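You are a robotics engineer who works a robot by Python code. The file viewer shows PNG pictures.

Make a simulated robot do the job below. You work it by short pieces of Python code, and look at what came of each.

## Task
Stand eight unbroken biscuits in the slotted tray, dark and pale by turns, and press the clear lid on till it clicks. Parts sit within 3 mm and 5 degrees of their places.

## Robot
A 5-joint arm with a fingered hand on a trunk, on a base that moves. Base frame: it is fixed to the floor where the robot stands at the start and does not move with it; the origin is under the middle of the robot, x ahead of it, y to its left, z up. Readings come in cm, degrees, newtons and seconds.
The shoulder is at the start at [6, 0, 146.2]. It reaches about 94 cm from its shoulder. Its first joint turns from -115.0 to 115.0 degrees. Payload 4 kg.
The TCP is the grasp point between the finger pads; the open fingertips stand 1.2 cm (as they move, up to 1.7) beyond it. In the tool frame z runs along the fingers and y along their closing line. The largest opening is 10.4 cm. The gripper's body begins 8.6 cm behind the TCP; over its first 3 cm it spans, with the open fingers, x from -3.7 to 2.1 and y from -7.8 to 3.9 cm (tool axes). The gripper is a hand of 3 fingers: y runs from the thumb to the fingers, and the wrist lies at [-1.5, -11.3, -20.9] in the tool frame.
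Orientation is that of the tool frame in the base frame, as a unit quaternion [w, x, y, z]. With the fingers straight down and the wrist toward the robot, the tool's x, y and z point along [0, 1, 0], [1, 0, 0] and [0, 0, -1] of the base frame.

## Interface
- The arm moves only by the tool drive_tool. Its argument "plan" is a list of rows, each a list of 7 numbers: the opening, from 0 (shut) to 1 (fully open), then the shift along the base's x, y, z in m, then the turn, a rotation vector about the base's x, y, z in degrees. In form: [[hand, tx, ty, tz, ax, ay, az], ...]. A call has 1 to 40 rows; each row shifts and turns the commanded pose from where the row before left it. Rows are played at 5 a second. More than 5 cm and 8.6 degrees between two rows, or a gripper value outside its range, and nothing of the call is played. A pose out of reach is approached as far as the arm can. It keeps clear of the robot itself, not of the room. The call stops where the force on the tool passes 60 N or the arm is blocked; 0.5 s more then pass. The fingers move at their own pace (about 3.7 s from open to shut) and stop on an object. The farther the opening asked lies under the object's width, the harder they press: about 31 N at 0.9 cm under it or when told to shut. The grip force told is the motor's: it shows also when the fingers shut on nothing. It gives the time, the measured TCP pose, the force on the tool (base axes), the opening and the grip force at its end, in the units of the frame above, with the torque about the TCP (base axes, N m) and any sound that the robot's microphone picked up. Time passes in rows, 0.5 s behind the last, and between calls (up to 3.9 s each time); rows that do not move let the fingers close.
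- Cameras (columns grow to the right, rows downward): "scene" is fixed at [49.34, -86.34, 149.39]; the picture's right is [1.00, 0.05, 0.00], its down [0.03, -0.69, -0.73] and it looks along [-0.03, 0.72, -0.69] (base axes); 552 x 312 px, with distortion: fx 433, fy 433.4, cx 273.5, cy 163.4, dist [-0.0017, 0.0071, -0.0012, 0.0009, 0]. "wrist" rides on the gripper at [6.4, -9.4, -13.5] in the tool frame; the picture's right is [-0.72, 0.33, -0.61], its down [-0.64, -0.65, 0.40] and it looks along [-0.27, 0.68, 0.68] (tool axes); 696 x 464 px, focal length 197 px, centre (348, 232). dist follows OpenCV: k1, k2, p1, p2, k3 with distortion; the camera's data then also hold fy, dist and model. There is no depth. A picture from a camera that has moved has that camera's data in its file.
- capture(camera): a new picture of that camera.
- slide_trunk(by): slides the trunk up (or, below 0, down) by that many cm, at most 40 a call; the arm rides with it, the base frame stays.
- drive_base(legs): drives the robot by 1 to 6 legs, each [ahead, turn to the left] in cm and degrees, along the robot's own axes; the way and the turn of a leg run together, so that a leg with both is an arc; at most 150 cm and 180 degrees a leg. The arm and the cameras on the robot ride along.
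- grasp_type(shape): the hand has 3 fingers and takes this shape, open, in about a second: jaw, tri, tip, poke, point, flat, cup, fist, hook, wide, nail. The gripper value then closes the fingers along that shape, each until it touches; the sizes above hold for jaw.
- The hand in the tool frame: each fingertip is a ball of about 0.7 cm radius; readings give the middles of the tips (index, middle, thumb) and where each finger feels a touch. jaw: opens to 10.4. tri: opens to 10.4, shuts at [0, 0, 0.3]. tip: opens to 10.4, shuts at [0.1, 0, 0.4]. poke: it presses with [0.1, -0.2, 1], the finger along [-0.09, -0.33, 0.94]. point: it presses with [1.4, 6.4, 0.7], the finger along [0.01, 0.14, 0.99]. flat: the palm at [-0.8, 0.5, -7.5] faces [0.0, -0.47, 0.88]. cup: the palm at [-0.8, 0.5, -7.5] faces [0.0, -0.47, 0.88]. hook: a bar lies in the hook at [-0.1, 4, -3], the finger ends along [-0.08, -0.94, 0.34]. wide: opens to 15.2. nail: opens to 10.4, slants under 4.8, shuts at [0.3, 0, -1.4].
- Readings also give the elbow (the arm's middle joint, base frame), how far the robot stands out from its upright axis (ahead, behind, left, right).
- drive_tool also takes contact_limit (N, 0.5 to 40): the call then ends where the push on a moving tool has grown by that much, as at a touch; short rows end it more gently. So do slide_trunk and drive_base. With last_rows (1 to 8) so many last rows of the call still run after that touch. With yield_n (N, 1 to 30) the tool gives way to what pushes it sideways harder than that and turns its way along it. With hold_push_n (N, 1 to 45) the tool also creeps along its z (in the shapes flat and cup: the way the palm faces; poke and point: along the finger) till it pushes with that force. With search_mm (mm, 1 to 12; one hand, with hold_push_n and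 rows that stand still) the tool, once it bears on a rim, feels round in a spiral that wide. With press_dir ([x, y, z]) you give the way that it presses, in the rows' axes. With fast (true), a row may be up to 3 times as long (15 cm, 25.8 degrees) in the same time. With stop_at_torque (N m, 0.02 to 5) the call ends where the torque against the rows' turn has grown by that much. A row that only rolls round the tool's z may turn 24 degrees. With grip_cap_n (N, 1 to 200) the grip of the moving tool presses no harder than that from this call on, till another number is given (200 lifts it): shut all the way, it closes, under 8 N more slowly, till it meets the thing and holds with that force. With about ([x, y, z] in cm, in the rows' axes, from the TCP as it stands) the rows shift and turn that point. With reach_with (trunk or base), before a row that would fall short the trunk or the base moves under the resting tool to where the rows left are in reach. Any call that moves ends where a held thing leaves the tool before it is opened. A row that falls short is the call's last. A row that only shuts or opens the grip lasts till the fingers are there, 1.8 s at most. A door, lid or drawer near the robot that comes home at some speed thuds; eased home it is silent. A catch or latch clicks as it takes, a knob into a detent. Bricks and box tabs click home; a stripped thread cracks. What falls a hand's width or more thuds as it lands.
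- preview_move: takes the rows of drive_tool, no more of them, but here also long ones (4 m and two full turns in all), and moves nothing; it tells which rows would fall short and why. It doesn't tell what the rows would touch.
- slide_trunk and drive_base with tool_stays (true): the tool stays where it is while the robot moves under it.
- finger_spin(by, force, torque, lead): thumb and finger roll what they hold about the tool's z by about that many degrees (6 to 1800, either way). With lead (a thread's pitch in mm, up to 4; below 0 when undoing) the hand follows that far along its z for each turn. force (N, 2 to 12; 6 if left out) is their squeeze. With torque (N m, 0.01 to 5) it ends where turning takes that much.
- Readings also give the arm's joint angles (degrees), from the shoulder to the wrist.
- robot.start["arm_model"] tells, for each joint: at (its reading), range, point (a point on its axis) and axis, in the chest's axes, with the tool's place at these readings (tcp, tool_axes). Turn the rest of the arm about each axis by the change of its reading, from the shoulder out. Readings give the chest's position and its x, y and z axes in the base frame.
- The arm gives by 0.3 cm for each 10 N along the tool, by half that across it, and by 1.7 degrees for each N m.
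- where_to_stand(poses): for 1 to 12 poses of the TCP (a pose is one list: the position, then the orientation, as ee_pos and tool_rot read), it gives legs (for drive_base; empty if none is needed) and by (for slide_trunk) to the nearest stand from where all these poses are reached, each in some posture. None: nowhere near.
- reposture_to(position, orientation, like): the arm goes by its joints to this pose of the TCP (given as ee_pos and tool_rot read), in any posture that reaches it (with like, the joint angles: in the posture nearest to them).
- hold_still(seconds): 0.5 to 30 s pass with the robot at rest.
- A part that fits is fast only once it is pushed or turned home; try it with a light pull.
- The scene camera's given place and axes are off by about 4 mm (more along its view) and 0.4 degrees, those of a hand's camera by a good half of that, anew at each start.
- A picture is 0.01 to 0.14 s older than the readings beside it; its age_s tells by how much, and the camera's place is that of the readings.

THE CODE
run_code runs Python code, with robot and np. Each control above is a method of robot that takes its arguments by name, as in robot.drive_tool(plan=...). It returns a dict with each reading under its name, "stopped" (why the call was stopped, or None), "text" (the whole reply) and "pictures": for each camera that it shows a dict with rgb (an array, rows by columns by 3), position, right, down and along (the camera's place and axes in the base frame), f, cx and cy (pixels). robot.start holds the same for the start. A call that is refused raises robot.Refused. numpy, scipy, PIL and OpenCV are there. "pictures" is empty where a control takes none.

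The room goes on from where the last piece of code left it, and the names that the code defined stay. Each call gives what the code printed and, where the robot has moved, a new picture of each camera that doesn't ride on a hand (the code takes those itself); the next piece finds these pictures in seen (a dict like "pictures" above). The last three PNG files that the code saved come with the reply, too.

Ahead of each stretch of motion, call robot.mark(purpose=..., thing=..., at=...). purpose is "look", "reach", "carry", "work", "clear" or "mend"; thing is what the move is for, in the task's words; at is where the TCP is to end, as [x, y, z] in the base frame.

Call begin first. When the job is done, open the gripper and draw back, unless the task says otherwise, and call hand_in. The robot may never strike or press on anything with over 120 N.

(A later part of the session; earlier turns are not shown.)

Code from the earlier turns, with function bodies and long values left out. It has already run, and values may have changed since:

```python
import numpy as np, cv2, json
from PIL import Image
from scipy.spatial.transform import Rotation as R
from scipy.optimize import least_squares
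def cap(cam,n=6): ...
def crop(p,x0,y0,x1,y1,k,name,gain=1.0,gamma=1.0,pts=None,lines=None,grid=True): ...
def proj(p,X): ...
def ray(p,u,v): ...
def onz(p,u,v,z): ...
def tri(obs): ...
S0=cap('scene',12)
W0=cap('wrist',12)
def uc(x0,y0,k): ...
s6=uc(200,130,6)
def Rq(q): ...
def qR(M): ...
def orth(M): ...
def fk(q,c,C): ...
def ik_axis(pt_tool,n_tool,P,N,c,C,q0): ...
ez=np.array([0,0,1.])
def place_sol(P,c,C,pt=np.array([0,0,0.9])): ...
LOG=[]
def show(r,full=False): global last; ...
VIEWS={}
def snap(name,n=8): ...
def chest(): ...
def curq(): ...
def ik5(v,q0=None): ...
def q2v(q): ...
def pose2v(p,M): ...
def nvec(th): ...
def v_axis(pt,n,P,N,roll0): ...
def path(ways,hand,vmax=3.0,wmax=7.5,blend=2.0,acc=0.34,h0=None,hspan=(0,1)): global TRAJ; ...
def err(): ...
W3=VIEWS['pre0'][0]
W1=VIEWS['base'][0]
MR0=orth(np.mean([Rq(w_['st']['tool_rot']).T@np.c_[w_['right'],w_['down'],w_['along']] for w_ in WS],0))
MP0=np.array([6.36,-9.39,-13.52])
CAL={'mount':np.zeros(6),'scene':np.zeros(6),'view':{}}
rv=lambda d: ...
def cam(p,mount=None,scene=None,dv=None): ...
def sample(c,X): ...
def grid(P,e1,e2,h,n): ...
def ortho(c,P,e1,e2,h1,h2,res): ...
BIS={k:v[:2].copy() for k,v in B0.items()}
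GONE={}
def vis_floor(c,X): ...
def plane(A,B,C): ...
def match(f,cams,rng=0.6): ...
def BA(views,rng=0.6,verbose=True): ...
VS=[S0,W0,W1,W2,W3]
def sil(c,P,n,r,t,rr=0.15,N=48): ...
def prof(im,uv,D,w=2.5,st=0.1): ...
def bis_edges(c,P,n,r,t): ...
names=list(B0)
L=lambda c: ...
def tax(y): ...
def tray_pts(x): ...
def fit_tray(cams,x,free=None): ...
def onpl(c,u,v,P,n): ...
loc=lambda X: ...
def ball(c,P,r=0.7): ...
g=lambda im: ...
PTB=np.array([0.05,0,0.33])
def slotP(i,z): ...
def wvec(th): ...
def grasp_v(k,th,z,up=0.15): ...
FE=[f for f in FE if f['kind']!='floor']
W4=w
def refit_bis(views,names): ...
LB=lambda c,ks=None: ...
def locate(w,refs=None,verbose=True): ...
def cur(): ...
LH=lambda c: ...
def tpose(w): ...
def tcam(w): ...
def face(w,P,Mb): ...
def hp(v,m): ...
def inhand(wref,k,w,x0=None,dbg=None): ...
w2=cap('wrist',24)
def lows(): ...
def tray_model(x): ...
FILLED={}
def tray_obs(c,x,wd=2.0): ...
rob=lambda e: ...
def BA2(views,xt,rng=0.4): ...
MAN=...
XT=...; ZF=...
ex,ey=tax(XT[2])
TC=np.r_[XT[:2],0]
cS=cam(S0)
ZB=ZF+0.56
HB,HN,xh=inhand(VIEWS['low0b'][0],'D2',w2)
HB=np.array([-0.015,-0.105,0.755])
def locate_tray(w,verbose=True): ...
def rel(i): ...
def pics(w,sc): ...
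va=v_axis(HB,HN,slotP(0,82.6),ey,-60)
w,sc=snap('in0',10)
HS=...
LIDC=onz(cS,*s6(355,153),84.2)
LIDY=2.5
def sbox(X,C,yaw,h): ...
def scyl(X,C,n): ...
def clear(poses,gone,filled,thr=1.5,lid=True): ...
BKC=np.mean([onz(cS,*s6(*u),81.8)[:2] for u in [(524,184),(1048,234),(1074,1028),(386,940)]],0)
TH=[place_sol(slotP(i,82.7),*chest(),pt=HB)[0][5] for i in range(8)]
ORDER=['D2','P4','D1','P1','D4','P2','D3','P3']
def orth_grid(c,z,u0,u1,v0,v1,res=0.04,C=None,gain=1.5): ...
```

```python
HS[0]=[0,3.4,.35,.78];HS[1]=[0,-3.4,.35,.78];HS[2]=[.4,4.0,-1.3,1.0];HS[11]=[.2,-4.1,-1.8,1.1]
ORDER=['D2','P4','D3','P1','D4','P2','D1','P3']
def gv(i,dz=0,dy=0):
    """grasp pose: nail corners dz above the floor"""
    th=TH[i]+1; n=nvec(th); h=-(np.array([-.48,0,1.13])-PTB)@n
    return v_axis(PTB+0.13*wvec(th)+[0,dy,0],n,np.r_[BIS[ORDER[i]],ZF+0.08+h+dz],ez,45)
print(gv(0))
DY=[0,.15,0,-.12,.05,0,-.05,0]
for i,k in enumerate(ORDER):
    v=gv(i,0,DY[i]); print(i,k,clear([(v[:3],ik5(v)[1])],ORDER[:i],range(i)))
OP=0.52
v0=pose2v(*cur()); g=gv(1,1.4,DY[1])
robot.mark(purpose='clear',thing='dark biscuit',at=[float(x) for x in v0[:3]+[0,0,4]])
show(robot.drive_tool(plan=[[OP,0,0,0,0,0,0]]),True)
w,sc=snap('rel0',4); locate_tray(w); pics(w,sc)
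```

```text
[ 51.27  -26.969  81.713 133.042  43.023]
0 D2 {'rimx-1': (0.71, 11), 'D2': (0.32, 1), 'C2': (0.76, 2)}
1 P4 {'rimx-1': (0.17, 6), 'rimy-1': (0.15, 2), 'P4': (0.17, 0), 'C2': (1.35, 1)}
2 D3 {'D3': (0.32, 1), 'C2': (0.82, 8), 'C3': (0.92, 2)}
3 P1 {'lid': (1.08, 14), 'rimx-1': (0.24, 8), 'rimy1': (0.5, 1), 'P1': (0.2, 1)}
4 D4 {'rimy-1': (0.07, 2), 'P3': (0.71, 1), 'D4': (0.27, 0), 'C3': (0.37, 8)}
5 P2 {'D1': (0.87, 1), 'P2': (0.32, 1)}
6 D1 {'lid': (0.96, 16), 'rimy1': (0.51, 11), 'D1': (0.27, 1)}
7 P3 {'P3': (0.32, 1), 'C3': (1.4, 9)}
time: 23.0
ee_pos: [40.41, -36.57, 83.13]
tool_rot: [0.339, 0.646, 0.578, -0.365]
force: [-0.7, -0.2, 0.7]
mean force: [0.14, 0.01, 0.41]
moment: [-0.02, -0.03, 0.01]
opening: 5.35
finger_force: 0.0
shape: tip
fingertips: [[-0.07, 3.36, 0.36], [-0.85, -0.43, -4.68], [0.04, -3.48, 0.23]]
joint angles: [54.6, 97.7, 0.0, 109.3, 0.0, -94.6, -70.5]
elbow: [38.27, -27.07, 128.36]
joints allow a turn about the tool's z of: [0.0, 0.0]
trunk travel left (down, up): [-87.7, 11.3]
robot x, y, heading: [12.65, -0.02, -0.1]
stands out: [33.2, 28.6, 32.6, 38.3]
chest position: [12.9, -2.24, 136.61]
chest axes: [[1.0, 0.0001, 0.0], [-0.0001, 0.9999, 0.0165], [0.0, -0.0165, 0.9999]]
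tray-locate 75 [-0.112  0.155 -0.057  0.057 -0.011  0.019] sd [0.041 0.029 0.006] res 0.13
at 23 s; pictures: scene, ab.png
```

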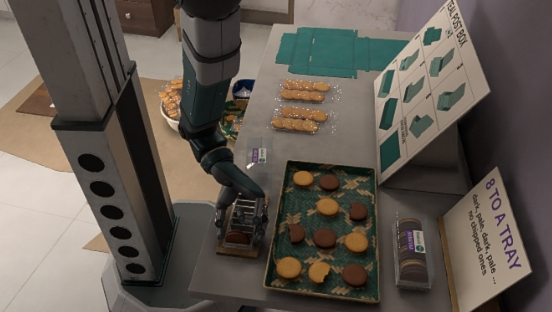

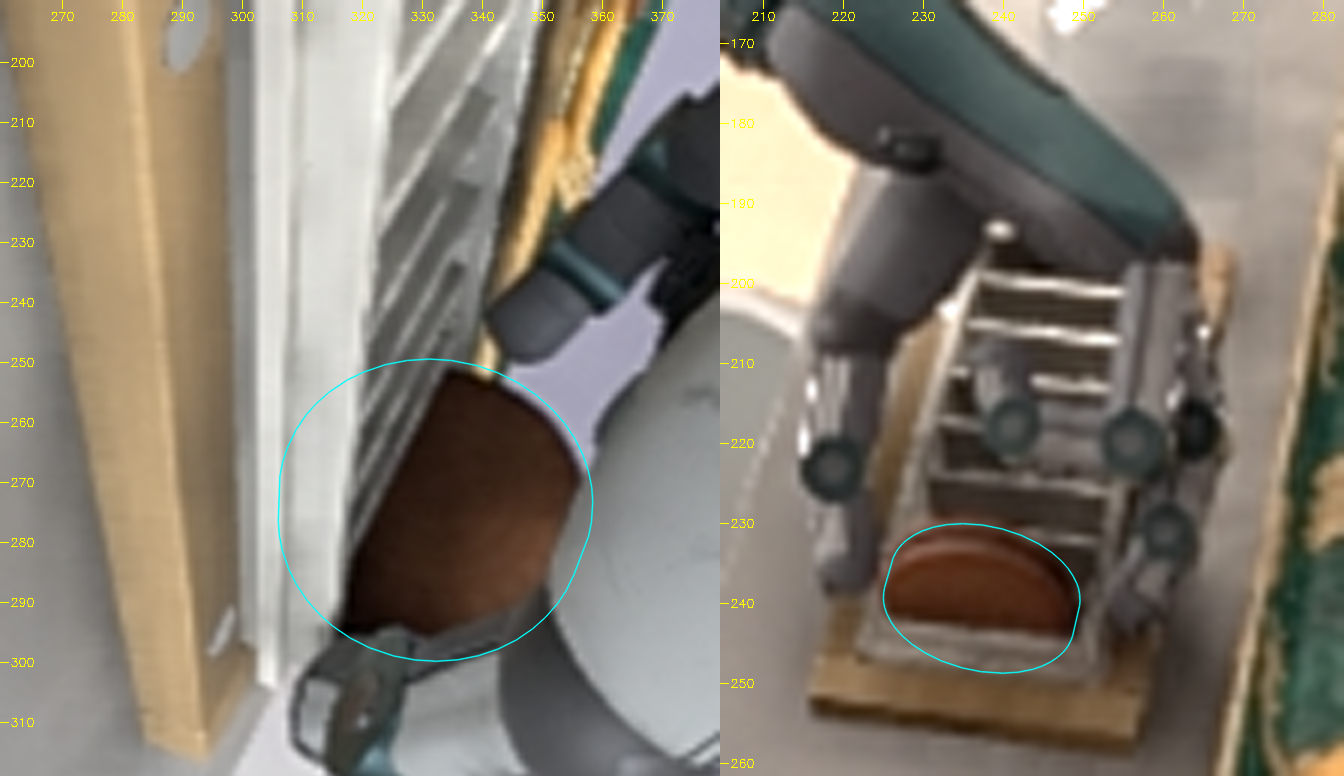

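```python
FILLED[0]=LOG[-2]['time']
def tclear(i,thr=0.8): print('clear',clear([(v[:3],M_) for v,M_,q in TRAJ],list(GONE),list(FILLED),thr),'rows',len(TRAJ))
def reach(i,dz=1.3):
    k=ORDER[i]; g=gv(i,dz,DY[i]); v0=pose2v(*cur())
    robot.mark(purpose='reach',thing=('dark' if k[0]=='D' else 'pale')+' biscuit',at=[float(x) for x in gv(i,0,DY[i])[:3]])
    vm=v0+(g-v0)*0.3; vm[2]=87.8; vn=v0+(g-v0)*0.95; vn[2]=86.0
    rows=path([vm,vn,g],OP,wmax=8.2); tclear(i)
    cl=clear([(v[:3],M_) for v,M_,q in TRAJ],list(GONE),list(FILLED),0.2); assert not cl,cl
    r=show(robot.drive_tool(plan=rows)); err(); assert not r['stopped']
    w,sc=snap('pre%d'%i,10); locate(w,refs=[S0,W0,W1,W3,W4]); c=cam(w); p,M=cur(); print('  true off',p-g[:3])
    tips=[p+M@np.array(t) for t in([0.0,3.4,.36],[0.04,-3.42,.27])]
    LB=[np.vstack([u,u[:1]]) for k_ in names if k_ not in GONE for u in [sil(c,np.r_[BIS[k_],ZB+.05],ez,2.29,1.05)[0]] if abs(u).max()<2000]
    crop(w,250,190,420,350,6,'a.png',gain=1.3,gamma=0.85,lines=[ball(c,t) for t in tips]+LB)
v0=pose2v(*cur())
show(robot.drive_tool(plan=path([v0+[0,0.5,3.8,0,0]],OP,vmax=2,acc=.5)))
reach(1)
```

```text
{'stopped': None, 'time': 23.9, 'ee_pos': [40.38, -35.83, 86.79], 'tool_rot': [0.338, 0.646, 0.582, -0.361], 'force': [0.9, 0.2, 0.2], 'opening': 5.35, 'finger_force': 0.1, 'fingertips': [[-0.07, 3.36, 0.36], [-0.85, -0.43, -4.68], [0.04, -3.48, 0.23]]} []
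clear {'rimy-1': (0.48, 0), 'P4': (0.72, 0), 'slot0': (0.56, 1)} rows 17
{'stopped': None, 'time': 28.5, 'ee_pos': [49.98, -41.42, 83.02], 'tool_rot': [0.003, 0.956, -0.023, 0.292], 'force': [0.5, -0.2, -0.4], 'opening': 5.35, 'finger_force': 0.1, 'fingertips': [[-0.07, 3.36, 0.36], [-0.85, -0.43, -4.68], [0.04, -3.48, 0.23]]} []
  off [0.369 0.283 0.021] [0.453 0.232 0.47 ] trunk [-87.7, 11.3] tilt [0.0001, -0.0165, 0.9999]
locate 25 [ 0.083  0.122 -0.104  0.052 -0.453  0.178] 0.22809109948397577 tcp [ 50.063 -41.298  82.916]
  true off [ 0.452  0.405 -0.083]
at 29 s; pictures: scene, a.png
```

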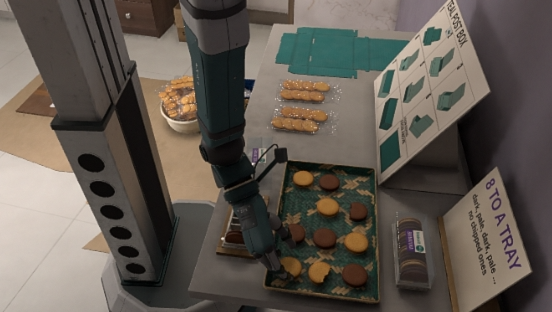

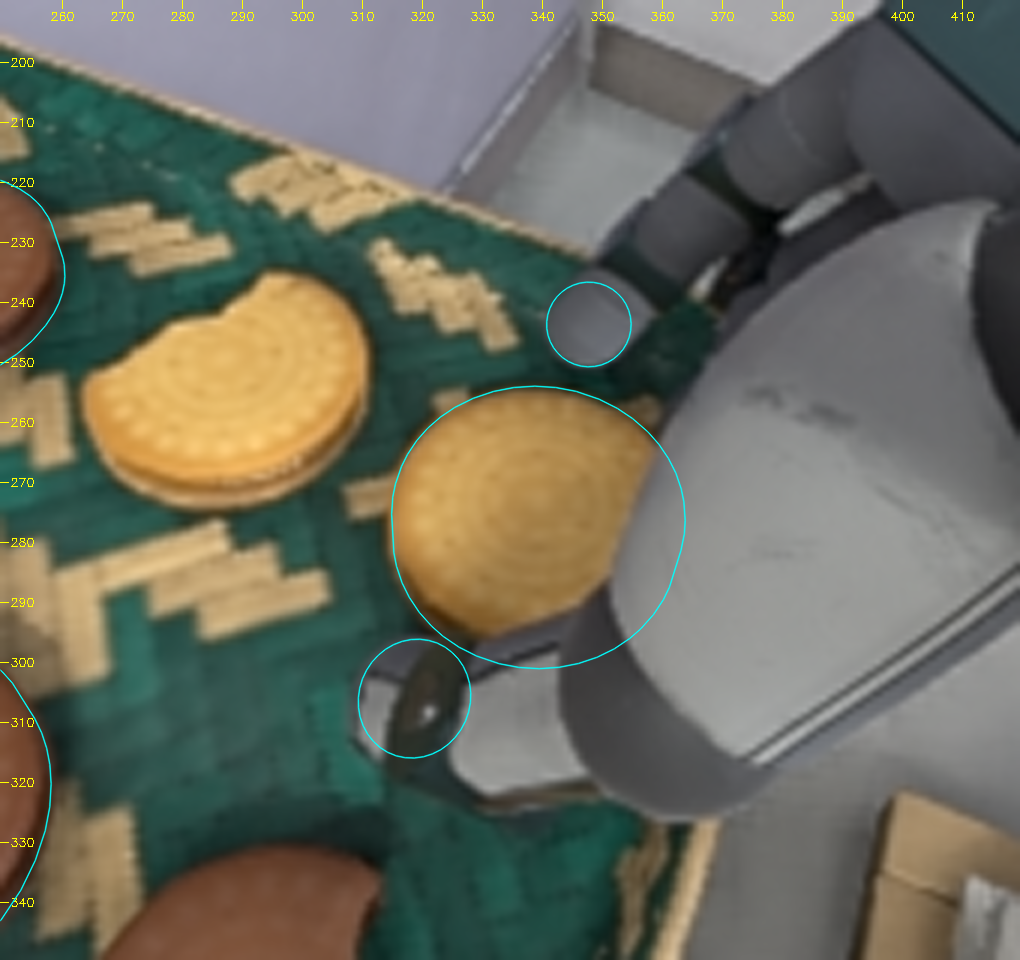

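```python
def vis_floor(c,X):
    ok=np.ones(X.shape[:-1],bool); d=c['position']-X; d=d/d[...,2:3]
    for k,b_ in BIS.items():
        if GONE.get(k,1e9)<=c['st']['time']: continue
        for h in(0,.6,1.2): ok&=np.linalg.norm((X+d*h)[...,:2]-b_,axis=-1)>2.5
    Y=(X+d*1.6)[...,:2]-BKC
    ok&=(abs(Y@ex[:2])<9.4)&(abs(Y@ey[:2])<15.8)
    Y=X[...,:2]-BKC
    ok&=(abs(Y@ex[:2])<8.7)&(abs(Y@ey[:2])<14.9)
    return ok
VS+= [VIEWS['mouth0'][0],VIEWS['pre1'][0]]
for _ in range(2): ZF,XT=BA2(VS,XT,0.5)
ex,ey=tax(XT[2]); TC=np.r_[XT[:2],0]; PIT=XT[3]; cS=cam(S0); ZB=ZF+.56
refit_bis([VS[i] for i in(0,1,2,3,4,5,8)],names)
print(cur()[0],gv(1,1.3,DY[1]))
crop(VIEWS['pre1'][0],0,0,696,464,2,'a.png')
```

```text
[(140, 0.04), (134, 0.04), (156, 0.03), (132, 0.03), (108, 0.03), (94, 0.04), (34, 0.03), (30, 0.04), (32, 0.03)]
[(63, 0.1), (34, 0.09), (103, 0.09), (73, 0.07), (49, 0.04), (30, 0.06), (83, 0.07), (84, 0.06), (30, 0.07)]
mount [-0.338  0.104 -0.005 -0.175  0.108  0.192] [0.044 0.07  0.078 0.042 0.033 0.048]
scene [ 0.539 -0.327  0.161 -0.101 -0.372  0.286]
ZF,tray [ 80.431  40.59  -31.409  -5.634   1.592  82.015   2.364  82.203   6.202] [0.07  0.076 0.063 0.072 0.003 0.067 0.006 0.068 0.016]
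[[ 0.018 -0.032  0.011  0.007  0.124 -0.046]
 [-0.047 -0.035  0.046  0.016  0.003 -0.069]
 [ 0.031  0.053  0.024  0.021  0.037 -0.011]
 [ 0.08  -0.012 -0.055  0.023 -0.025  0.037]
 [-0.03  -0.098 -0.059 -0.076 -0.018 -0.056]
 [-0.033 -0.037 -0.032 -0.042 -0.138 -0.031]
 [-0.054  0.09   0.05  -0.004  0.052  0.088]
 [ 0.025  0.069  0.012 -0.062 -0.124  0.088]]
[(144, 0.04), (134, 0.04), (154, 0.03), (132, 0.04), (110, 0.03), (98, 0.04), (34, 0.03), (30, 0.03), (30, 0.04)]
[(63, 0.1), (34, 0.1), (103, 0.09), (73, 0.07), (49, 0.05), (30, 0.06), (83, 0.07), (84, 0.06), (33, 0.07)]
mount [-0.339  0.102 -0.005 -0.174  0.116  0.187] [0.044 0.07  0.078 0.042 0.033 0.048]
scene [ 0.544 -0.336  0.164 -0.104 -0.378  0.291]
ZF,tray [ 80.433  40.584 -31.407  -5.635   1.592  82.019   2.364  82.21    6.202] [0.07  0.076 0.063 0.072 0.003 0.067 0.006 0.067 0.016]
[[ 0.018 -0.028  0.011  0.01   0.126 -0.045]
 [-0.049 -0.033  0.044  0.017  0.002 -0.064]
 [ 0.03   0.053  0.023  0.026  0.039 -0.005]
 [ 0.077 -0.011 -0.053  0.02  -0.027  0.037]
 [-0.032 -0.097 -0.056 -0.082 -0.016 -0.059]
 [-0.031 -0.04  -0.033 -0.038 -0.134 -0.034]
 [-0.044  0.082  0.047 -0.016  0.046  0.083]
 [ 0.022  0.07   0.014 -0.064 -0.123  0.083]]
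[ 2.3   80.535 81.555] 0.19522204654961683 1122
P1 [ 52.428 -18.978] D1 [ 58.178 -19.792] D2 [ 51.534 -26.862] P2 [ 57.577 -26.926] D3 [ 56.675 -34.814] P3 [ 62.638 -35.655] P4 [ 49.882 -41.876] D4 [ 61.74  -42.772] 
[ 50.002 -41.35   83.034] [ 49.534 -41.707  83.017 130.536  47.81 ]
at 29 s; pictures: a.png
```

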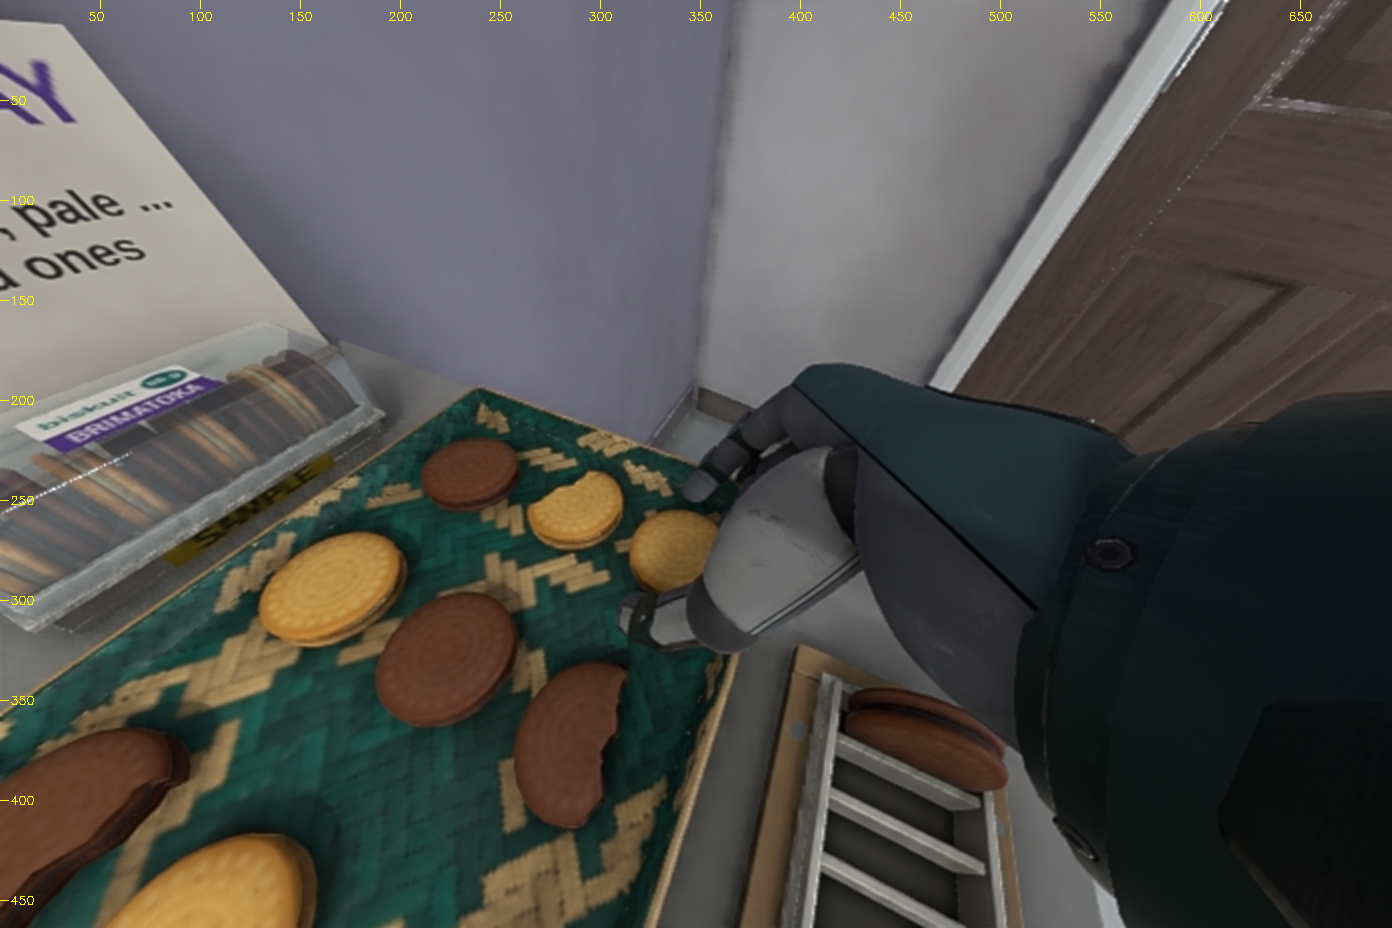

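```python
CAL['intr']=np.zeros(3)
_cam=cam
def cam(p,mount=None,scene=None,dv=None,intr=None):
    o=_cam(p,mount,scene,dv)
    if 'dist' not in p:
        k=CAL['intr'] if intr is None else intr; o['f']=197+k[0]; o['cx']=348+k[1]; o['cy']=232+k[2]
    return o
def tcam(w):
    o=cam(w); o['position']=MP0+CAL['mount'][:3]; o['right'],o['down'],o['along']=(MR0@rv(CAL['mount'][3:])).T; return o
def BA2(views,xt,rng=0.4):
    cams={i:cam(p) for i,p in enumerate(views)}
    F=[(f,o) for f in FE for o in [match(f,cams,rng)] if len(o)>=(2 if f['kind']=='floor' else 3)]+[(f,{i:np.array(u) for i,u in f['obs'].items()}) for f in MAN]
    TO={i:tray_obs(c,xt) for i,c in cams.items()}
    nv=len(views)-1; nc0=15+6*nv; nc=nc0+9
    x0=np.r_[CAL['mount'],CAL['scene'],np.concatenate([CAL['view'].get(p['st']['time'],np.zeros(6)) for p in views[1:]]),CAL['intr'],ZF,xt,np.concatenate([f['X'] for f,o in F])]
    idx={i:np.array([k for k,(f,o) in enumerate(F) if i in o],int) for i in cams}; obs={i:np.array([F[k][1][i] for k in idx[i]]).reshape(-1,2) for i in cams}
    fl=np.array([k for k,(f,o) in enumerate(F) if f['kind']=='floor'])
    sg=np.r_[[.25]*3,[.22]*3,.4,.4,.7,[.4]*3,([.06]*3+[.07]*3)*nv,.5,.5,.5]
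    def res(x,raw=False):
        X=x[nc:].reshape(-1,3); out=[]; ot=[]; P=tray_model(x[nc0+1:nc])[0]
        for i,p in enumerate(views):
            c=cam(p,x[:6],x[6:12],x[6+6*i:12+6*i],x[nc0-3:nc0]); out.append((proj(c,X[idx[i]])-obs[i]).ravel())
            I,D,O=TO[i]; ot.append((proj(c,P[I])*D).sum(1)-O if len(I) else np.zeros(0))
        if raw: return out,ot
        return np.r_[rob(np.concatenate(out)/.15),(X[fl,2]-x[nc0])/0.02,rob(np.concatenate(ot)/.3),x[:nc0]/sg]
    def jac(x):
        r0=res(x); Jm=np.zeros((len(r0),len(x)))
        for j in range(nc): d=x.copy(); d[j]+=1e-5; Jm[:,j]=(res(d)-r0)/1e-5
        own=np.r_[np.concatenate([np.repeat(idx[i],2) for i in cams]),fl]
        for a_ in range(3):
            d=x.copy(); d[nc+a_::3]+=1e-5; g=(res(d)-r0)/1e-5; Jm[np.arange(len(own)),nc+3*own+a_]=g[:len(own)]
        return Jm
    r=least_squares(res,x0,jac,max_nfev=30); x=r.x; sd=np.sqrt(np.diag(np.linalg.inv(r.jac.T@r.jac)))
    CAL['mount']=x[:6];CAL['scene']=x[6:12];CAL['intr']=x[nc0-3:nc0]
    for i,p in enumerate(views[1:]): CAL['view'][p['st']['time']]=x[12+6*i:18+6*i]
    cams={i:cam(p) for i,p in enumerate(views)}
    for f in FE: f['good']=False
    for (f,o),X in zip(F,x[nc:].reshape(-1,3)):
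        f['X']=X; f['good']=max(abs(proj(cams[i],X)[0]-u).max() for i,u in o.items())<.35
    for f in FE:
        if f['kind']=='floor': f['X'][2]=x[nc0]
    for o in res(x,True): print([(len(e),round(float(np.median(abs(e))),2)) for e in o if len(e)])
    print('mount',x[:6],sd[:6],'intr',CAL['intr'],sd[nc0-3:nc0]);print('scene',x[6:12]);print('ZF,tray',x[nc0:nc],sd[nc0:nc]);print(x[12:nc0-3].reshape(-1,6))
    return x[nc0],x[nc0+1:nc]
for _ in range(2): ZF,XT=BA2(VS,XT,0.4)
ex,ey=tax(XT[2]); TC=np.r_[XT[:2],0]; PIT=XT[3]; cS=cam(S0); ZB=ZF+.56
refit_bis([VS[i] for i in(0,1,2,3,4,5,8)],names)
REFS=[S0,W1,W3,W4,VS[8]]
def locate(w,verbose=True):
    for it in range(2):
        cams={i:cam(p) for i,p in enumerate([w]+[r_ for r_ in REFS if r_ is not w])}; X=[];U=[]
        for f in FE:
            if f['kind']=='label' or not f['good'] or not sample(cams[0],f['X'][None])[1][0]: continue
            o=match(f,cams,0.4)
            if 0 in o and len(o)>1:
                n=np.cross(*f['e']); X.append(np.median([onpl(cams[i],*o[i],f['X'],n) for i in o if i],0)); U.append(o[0])
        X=np.array(X);U=np.array(U)
        if len(X)<4: print('few',len(X)); return
        r=least_squares(lambda d:np.r_[rob(((proj(cam(w,dv=d),X)-U)/.25).ravel()),d/np.r_[[.1]*3,[.07]*3]],CAL['view'].get(w['st']['time'],np.zeros(6)))
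        CAL['view'][w['st']['time']]=r.x
    if verbose: print('locate',len(X),r.x,'res %.2f'%(np.median(abs(r.fun))*.25))
locate(VIEWS['low0b'][0]); HB0,HN0,_=inhand(VIEWS['low0b'][0],'D2',w2)
locate(VS[8]); print(cur()[0],gv(1,1.3,DY[1]))
```

```text
[(164, 0.04), (142, 0.04), (162, 0.03), (138, 0.03), (110, 0.03), (96, 0.04), (36, 0.02), (30, 0.03), (50, 0.03)]
[(63, 0.09), (34, 0.09), (103, 0.09), (73, 0.08), (49, 0.04), (30, 0.06), (83, 0.07), (85, 0.07), (33, 0.1)]
mount [-0.31   0.145  0.027 -0.084  0.056  0.243] [0.048 0.075 0.084 0.047 0.05  0.048] intr [-0.077 -0.42  -0.549] [0.22  0.173 0.129]
scene [ 0.171 -0.314  0.124 -0.108 -0.136  0.236]
ZF,tray [ 80.415  40.616 -31.433  -5.671   1.592  81.993   2.359  82.19    6.208] [0.075 0.081 0.067 0.072 0.004 0.073 0.006 0.073 0.017]
[[ 0.018 -0.032 -0.007  0.011  0.096 -0.015]
 [-0.069 -0.023  0.053  0.021 -0.028 -0.043]
 [ 0.027  0.067  0.025  0.02   0.031  0.016]
 [ 0.079 -0.004 -0.033  0.036  0.     0.016]
 [-0.036 -0.09  -0.043 -0.067  0.017 -0.079]
 [-0.007 -0.06  -0.043 -0.024 -0.1   -0.031]
 [-0.016  0.061  0.038 -0.009  0.079  0.082]
 [ 0.002  0.079  0.007 -0.037 -0.104  0.044]]
[(162, 0.04), (144, 0.04), (164, 0.03), (136, 0.03), (108, 0.04), (96, 0.04), (36, 0.02), (30, 0.04), (50, 0.03)]
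[(63, 0.1), (34, 0.1), (103, 0.09), (73, 0.08), (48, 0.04), (30, 0.05), (83, 0.06), (85, 0.05), (33, 0.1)]
mount [-0.308  0.147  0.028 -0.079  0.056  0.247] [0.048 0.075 0.084 0.047 0.05  0.048] intr [-0.075 -0.436 -0.576] [0.22  0.173 0.129]
scene [ 0.146 -0.325  0.116 -0.116 -0.121  0.235]
ZF,tray [ 80.414  40.616 -31.435  -5.695   1.592  81.99    2.359  82.188   6.209] [0.075 0.081 0.067 0.072 0.004 0.073 0.006 0.073 0.017]
[[ 0.018 -0.034 -0.008  0.017  0.098 -0.012]
 [-0.07  -0.022  0.054  0.025 -0.026 -0.043]
 [ 0.026  0.068  0.023  0.019  0.03   0.017]
 [ 0.079 -0.003 -0.032  0.034 -0.001  0.014]
 [-0.035 -0.089 -0.043 -0.071  0.017 -0.081]
 [-0.006 -0.061 -0.043 -0.027 -0.098 -0.031]
 [-0.014  0.058  0.037 -0.019  0.076  0.079]
 [ 0.     0.079  0.009 -0.039 -0.108  0.046]]
[ 2.302 80.509 81.532] 0.19452637905484949 1123
P1 [ 52.478 -19.003] D1 [ 58.233 -19.817] D2 [ 51.568 -26.897] P2 [ 57.608 -26.962] D3 [ 56.684 -34.86 ] P3 [ 62.654 -35.694] P4 [ 49.873 -41.897] D4 [ 61.736 -42.807] 
locate 41 [-0.081  0.001 -0.044  0.06   0.031 -0.002] res 0.04
inhand d [ 0.054 -0.146  0.08  -0.225 -1.143  0.398] sd [0.005 0.019 0.029 0.261 0.274 0.138] ncc 0.94 
   P [-0.033 -0.142  0.728] n [ 0.505  0.002 -0.863] theta 59.7
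locate 20 [ 0.002  0.08   0.012 -0.009 -0.048  0.024] res 0.15
[ 49.982 -41.34   83.032] [ 49.525 -41.727  82.999 130.536  47.81 ]
at 29 s; pictures: none, as the robot has not moved
```

```python
def gpic(w):
    c=cam(w); p,M=cur(); tips=[p+M@np.array(t) for t in([0.0,3.4,.36],[0.04,-3.42,.27])]
    LB=[np.vstack([u,u[:1]]) for k_ in names if k_ not in GONE for u in [sil(c,np.r_[BIS[k_],ZB+.05],ez,2.29,1.05)[0]] if abs(u).max()<2000]
    crop(w,250,190,420,350,5,'a.png',gain=1.3,gamma=0.85,lines=[ball(c,t) for t in tips]+LB)
def descend(i):
    g=gv(i,0,DY[i]); z=cur()[0][2]-g[2]
    ways=([gv(i,min(z-.1,1.1),DY[i])] if z>1.0 else [])+[gv(i,-.03,DY[i])]
    r=show(robot.drive_tool(plan=path(ways,OP,vmax=.35,acc=.5,blend=.2),contact_limit=3.0))
    w,sc=snap('low%d'%i,10); locate(w); p,M=cur(); print('  true off',p-g[:3]); gpic(w); return p-g[:3]
descend(1)
```

```text
{'stopped': None, 'time': 30.1, 'ee_pos': [49.61, -41.72, 81.67], 'tool_rot': [0.009, 0.955, -0.026, 0.295], 'force': [-0.2, 1.0, 0.8], 'opening': 5.34, 'finger_force': 0.1, 'fingertips': [[-0.07, 3.36, 0.36], [-0.85, -0.43, -4.68], [0.04, -3.48, 0.23]]} [('touch', [None, None, [-0.65, -3.77, 1.03]])]
locate 22 [-0.009  0.023 -0.008 -0.018 -0.001  0.043] res 0.09
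  true off [ 0.076  0.03  -0.037]
at 30 s; pictures: scene, a.png
```

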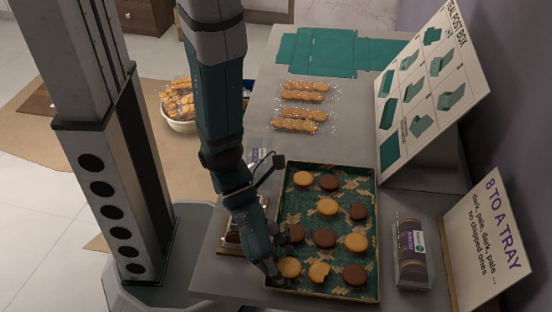

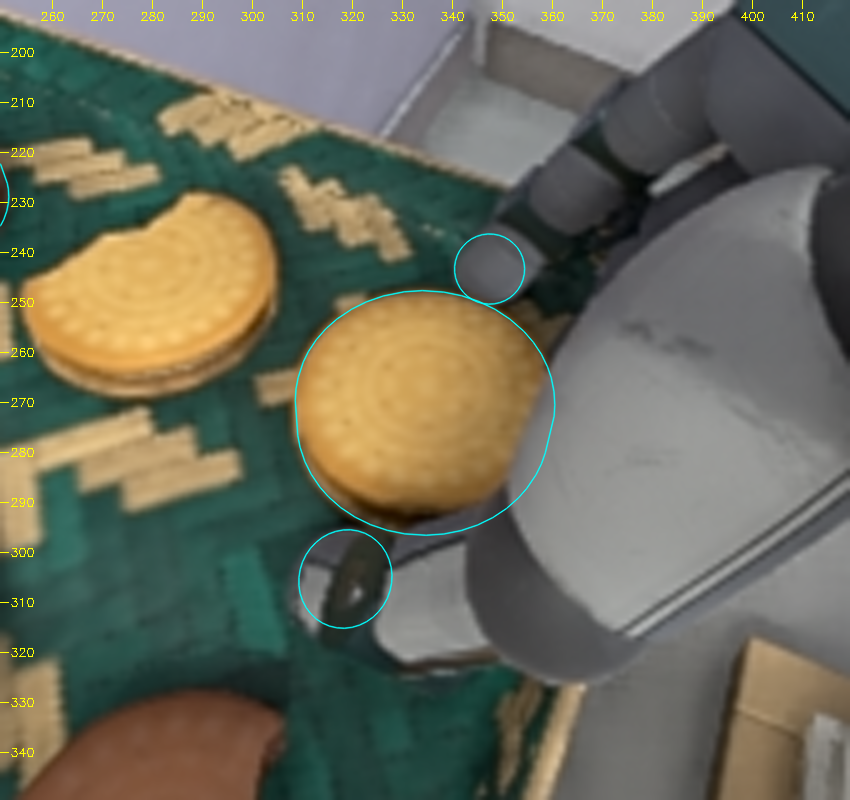

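```python
nm=lambda i:('dark' if ORDER[i][0]=='D' else 'pale')+' biscuit'
def grip(i):
    global HB,HN,xh
    r=show(robot.drive_tool(plan=[[0,0,0,0,0,0,0]]*2,grip_cap_n=6))
    t=r.get('touch'); assert t and t[0] and t[2] and 3.6<r['opening']<4.7,'no grip'
    w,sc=snap('grip%d'%i,10); locate(w); HB,HN,xh=inhand(VIEWS['low%d'%i][0],ORDER[i],w); gpic(w)
    assert abs(xh[3:5]).max()<5
def perp(v):
    az=np.radians(ik5(v)[0][0]); return np.array([np.sin(az),np.cos(az),0,0,0])
def carry(i,ff=0.3,z=85.1):
    global HB,HN,xh
    GONE[ORDER[i]]=LOG[-1]['time']+.01
    vp=v_axis(HB,HN,slotP(i,82.72),ey,-60)
    robot.mark(purpose='carry',thing=nm(i),at=[float(x) for x in vp[:3]])
    va=v_axis(HB,HN,slotP(i,z),ey,-60); va=va-ff*perp(va); v0=pose2v(*cur())
    vm=v0+(va-v0)*0.25; vm[2]=88.0; vn=v0+(va-v0)*0.97; vn[2]=88.2
    rows=path([v0+[0,0,3,0,0],vm,vn,va],0,wmax=8.2,acc=.25); tclear(i)
    A=np.linspace(0,2*np.pi,24); e1=np.cross(HN,[0,1,0]); e2=np.cross(HN,e1)
    ring=np.concatenate([HB+2.3*(np.cos(A)[:,None]*e1+np.sin(A)[:,None]*e2)+o*HN for o in(-.53,.53)]); X=np.concatenate([v[:3]+ring@M_.T for v,M_,q in TRAJ])
    d=min(scyl(X,slotP(j,82.65),ey).min() for j in FILLED); dl=sbox(X,np.r_[LIDC[:2],82.1],LIDY,[3.1,7.1,2.1]).min(); print('biscuit clear',d,dl); assert min(d,dl)>0.15
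    r=show(robot.drive_tool(plan=rows)); err(); assert not r['stopped']
    w,sc=snap('above%d'%i,14); locate_tray(w); print('  perp off',(cur()[0]-va[:3])@perp(va)[:3])
    P,N,x=inhand(VIEWS['low%d'%i][0],ORDER[i],w,x0=None); rel(i); pics(w,sc); return P,N,x
grip(1); P,N,x=carry(1)
```

```text
{'stopped': None, 'time': 31.6, 'ee_pos': [49.61, -41.71, 81.66], 'tool_rot': [0.009, 0.955, -0.026, 0.295], 'force': [1.3, 0.2, 0.2], 'opening': 4.18, 'finger_force': 5.6, 'fingertips': [[0.02, 2.68, 0.46], [-0.93, -0.43, -5.37], [0.05, -3.02, 0.28]]} [('mean force', [-0.25, -0.11, 0.29]), ('touch', [[0.08, 2.19, 0.4], None, [0.04, -2.39, 0.47]])]
locate 22 [-0.011  0.042 -0.006  0.005  0.004  0.039] res 0.10
inhand d [ 0.003 -0.311  0.085 -0.548 -0.673  0.072] sd [0.015 0.039 0.059 0.515 0.605 0.294] ncc 0.80 
   P [-0.108 -0.128  0.655] n [ 0.574  0.012 -0.819] theta 55.0
clear {'rimy-1': (0.24, 0)} rows 19
biscuit clear 0.22323634902934575 12.659366105696463
{'stopped': None, 'time': 35.9, 'ee_pos': [40.33, -35.07, 85.45], 'tool_rot': [0.307, 0.651, 0.601, -0.348], 'force': [-0.3, 0.0, -0.5], 'opening': 4.07, 'finger_force': 5.9, 'fingertips': [[-0.01, 2.68, 0.49], [-0.84, -0.2, -5.87], [0.05, -3.02, 0.28]]} [('touch', [[-0.04, 2.14, 0.46], None, [0.07, -2.43, 0.29]])]
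  off [ 0.163 -0.079  0.066] [-0.341 -0.336  0.333] trunk [-87.7, 11.3] tilt [0.0, -0.0165, 0.9999]
tray-locate 83 [-0.     0.044 -0.127 -0.023 -0.119 -0.051] sd [0.018 0.015 0.009] res 0.07
  perp off 0.1098084997314739
inhand d [ 0.05  -0.395  0.172 -1.66  -0.529 -0.452] sd [0.013 0.035 0.052 0.525 0.566 0.301] ncc 0.80 
   P [-0.098 -0.211  0.556] n [ 0.571  0.031 -0.82 ] theta 55.1
biscuit rel slot [-0.056 -0.223 85.042] yaw -0.2 lean -0.3 y tilt -0.9
at 36 s; pictures: scene, ab.png
```

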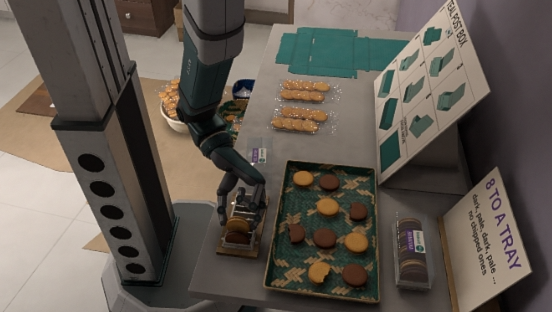

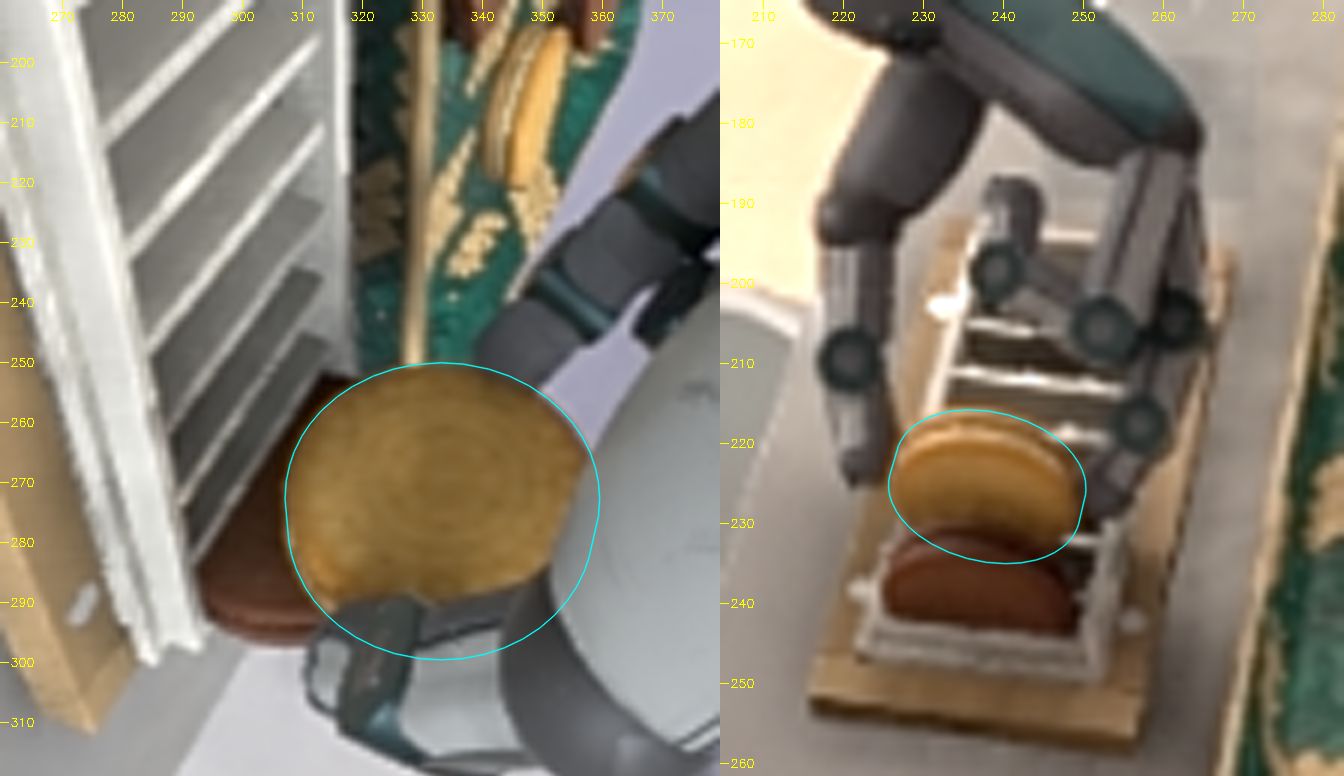

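```python
def insert(i):
    o=rel(i)
    if np.hypot(o[0],o[1])>0.1:
        va=v_axis(HB,HN,slotP(i,84.5),ey,-60)
        r=show(robot.drive_tool(plan=path([va],0,vmax=.45,acc=1)))
        w,sc=snap('mouth%d'%i,5); locate_tray(w); o=rel(i)
        if abs(o[1])>0.13: pics(w,sc); print('NOT centred'); return False
    va=v_axis(HB,HN,slotP(i,82.62),ey,-60); vb=v_axis(HB,HN,slotP(i,o[2]-.2),ey,-60)
    r=show(robot.drive_tool(plan=path([vb,va],0,vmax=.35,acc=.5,blend=.1),contact_limit=3))
    w,sc=snap('in%d'%i,5); locate_tray(w); o=rel(i); pics(w,sc)
    return o[2]<82.95
print(insert(1))
```

```text
biscuit rel slot [-0.056 -0.223 85.042] yaw -0.2 lean -0.3 y tilt -0.9
{'stopped': None, 'time': 36.5, 'ee_pos': [40.49, -34.78, 84.71], 'tool_rot': [0.304, 0.65, 0.603, -0.348], 'force': [0.8, 0.3, -0.6], 'opening': 4.07, 'finger_force': 6.4, 'fingertips': [[-0.01, 2.68, 0.49], [-0.84, -0.2, -5.87], [0.05, -3.02, 0.28]]} [('touch', [[-0.03, 2.22, 0.37], None, [0.02, -2.48, 0.29]])]
tray-locate 79 [ 0.046 -0.17   0.064 -0.385 -0.067  0.192] sd [0.028 0.026 0.011] res 0.08
biscuit rel slot [ 0.144 -0.128 84.494] yaw 0.2 lean -0.4 y tilt -1.3
{'stopped': None, 'time': 38.2, 'ee_pos': [40.36, -34.68, 82.99], 'tool_rot': [0.302, 0.652, 0.603, -0.346], 'force': [0.1, -0.1, 0.0], 'opening': 4.08, 'finger_force': 5.8, 'fingertips': [[-0.01, 2.68, 0.49], [-0.84, -0.2, -5.87], [0.0, -2.95, 0.32]]} [('touch', [[0.02, 2.32, 0.55], None, [0.04, -2.41, 0.33]])]
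tray-locate 72 [ 0.128 -0.139  0.036 -0.055 -0.1    0.057] sd [0.029 0.031 0.01 ] res 0.14
biscuit rel slot [ 0.081  0.002 82.739] yaw -0.1 lean 0.3 y tilt -1.2
True
at 38 s; pictures: scene, ab.png
```

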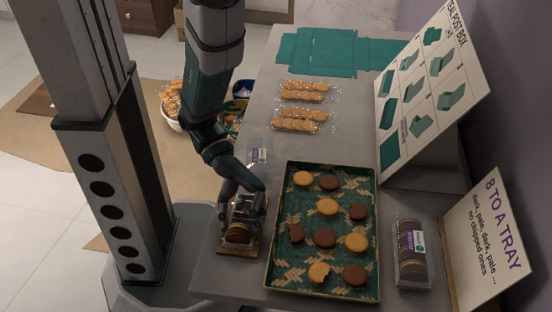

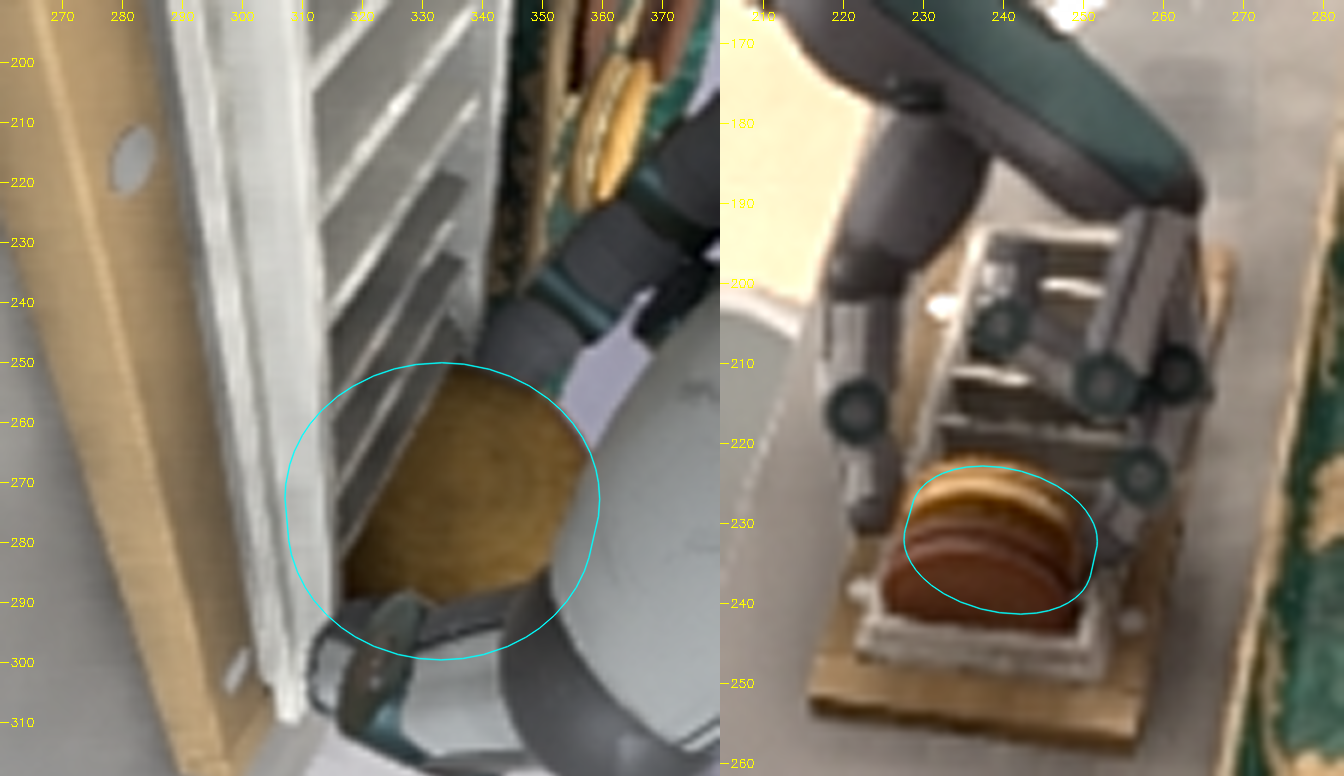

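```python
P=tray_model(XT)[0]
for n_ in('above0','mouth0','above1','mouth1','in1'):
    w=VIEWS[n_][0]; c=cam(w); I,D,O=tray_obs(c,XT); e=(proj(c,P[I])*D).sum(1)-O
    grp=np.r_[np.repeat(np.arange(7),9),[7]*16,[8]*9,[9]*16,[10]*9][I]
    print(n_,w['age_s'],[(int(g_),int((grp==g_).sum()),round(float(np.median(e[grp==g_])),2)) for g_ in np.unique(grp)])
    Rt=Rq(w['st']['tool_rot']); print('    cam',Rt.T@(w['position']-w['st']['ee_pos']),np.degrees(R.from_matrix(orth(np.c_[w['right'],w['down'],w['along']])@(Rt@MR0).T).as_rotvec()), w['std'])
w=VIEWS['mouth1'][0]
crop(w,170,60,380,320,5,'a.png',gain=1.2,pts=proj(cam(w),P))
crop(w,170,60,380,320,5,'b.png',gain=1.2,pts=proj(cam(w,dv=np.zeros(6)),P))
```

```text
above0 0.026 [(0, 9, 0.08), (1, 7, 0.0), (2, 8, 0.04), (3, 9, 0.0), (4, 9, -0.05), (5, 9, 0.03), (6, 9, 0.03), (7, 14, -0.07), (10, 9, 0.0)]
    cam [  6.376  -9.55  -13.258] [-0.032 -0.146  0.03 ] 4.922410374786574
mouth0 0.028 [(0, 9, -0.02), (1, 7, 0.05), (2, 9, -0.1), (3, 9, -0.02), (4, 9, -0.1), (5, 9, 0.03), (6, 9, 0.05), (7, 15, 0.0), (10, 9, 0.0)]
    cam [  6.361  -9.623 -13.316] [0.099 0.032 0.247] 4.472384614154409
above1 0.032 [(0, 8, -0.01), (1, 8, 0.03), (2, 8, 0.05), (3, 9, -0.05), (4, 9, -0.02), (5, 9, 0.03), (6, 9, 0.0), (7, 14, 0.03), (10, 9, -0.05)]
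    cam [  6.505  -9.464 -13.47 ] [-0.117 -0.173 -0.117] 3.229347120647089
mouth1 0.053 [(0, 3, 0.18), (1, 8, 0.06), (2, 9, 0.03), (3, 9, -0.02), (4, 9, -0.1), (5, 9, -0.07), (6, 9, 0.0), (7, 14, 0.05), (10, 9, 0.05)]
    cam [  6.258  -9.502 -13.328] [-0.208  0.007  0.193] 2.8194488769106645
in1 0.024 [(1, 7, 0.15), (2, 8, 0.04), (3, 9, 0.03), (4, 9, -0.2), (5, 9, -0.12), (6, 9, -0.1), (7, 12, -0.17), (10, 9, 0.1)]
    cam [  6.265  -9.659 -13.449] [ 0.122 -0.031 -0.1  ] 3.659216799869708
at 38 s; pictures: a.png, b.png
```

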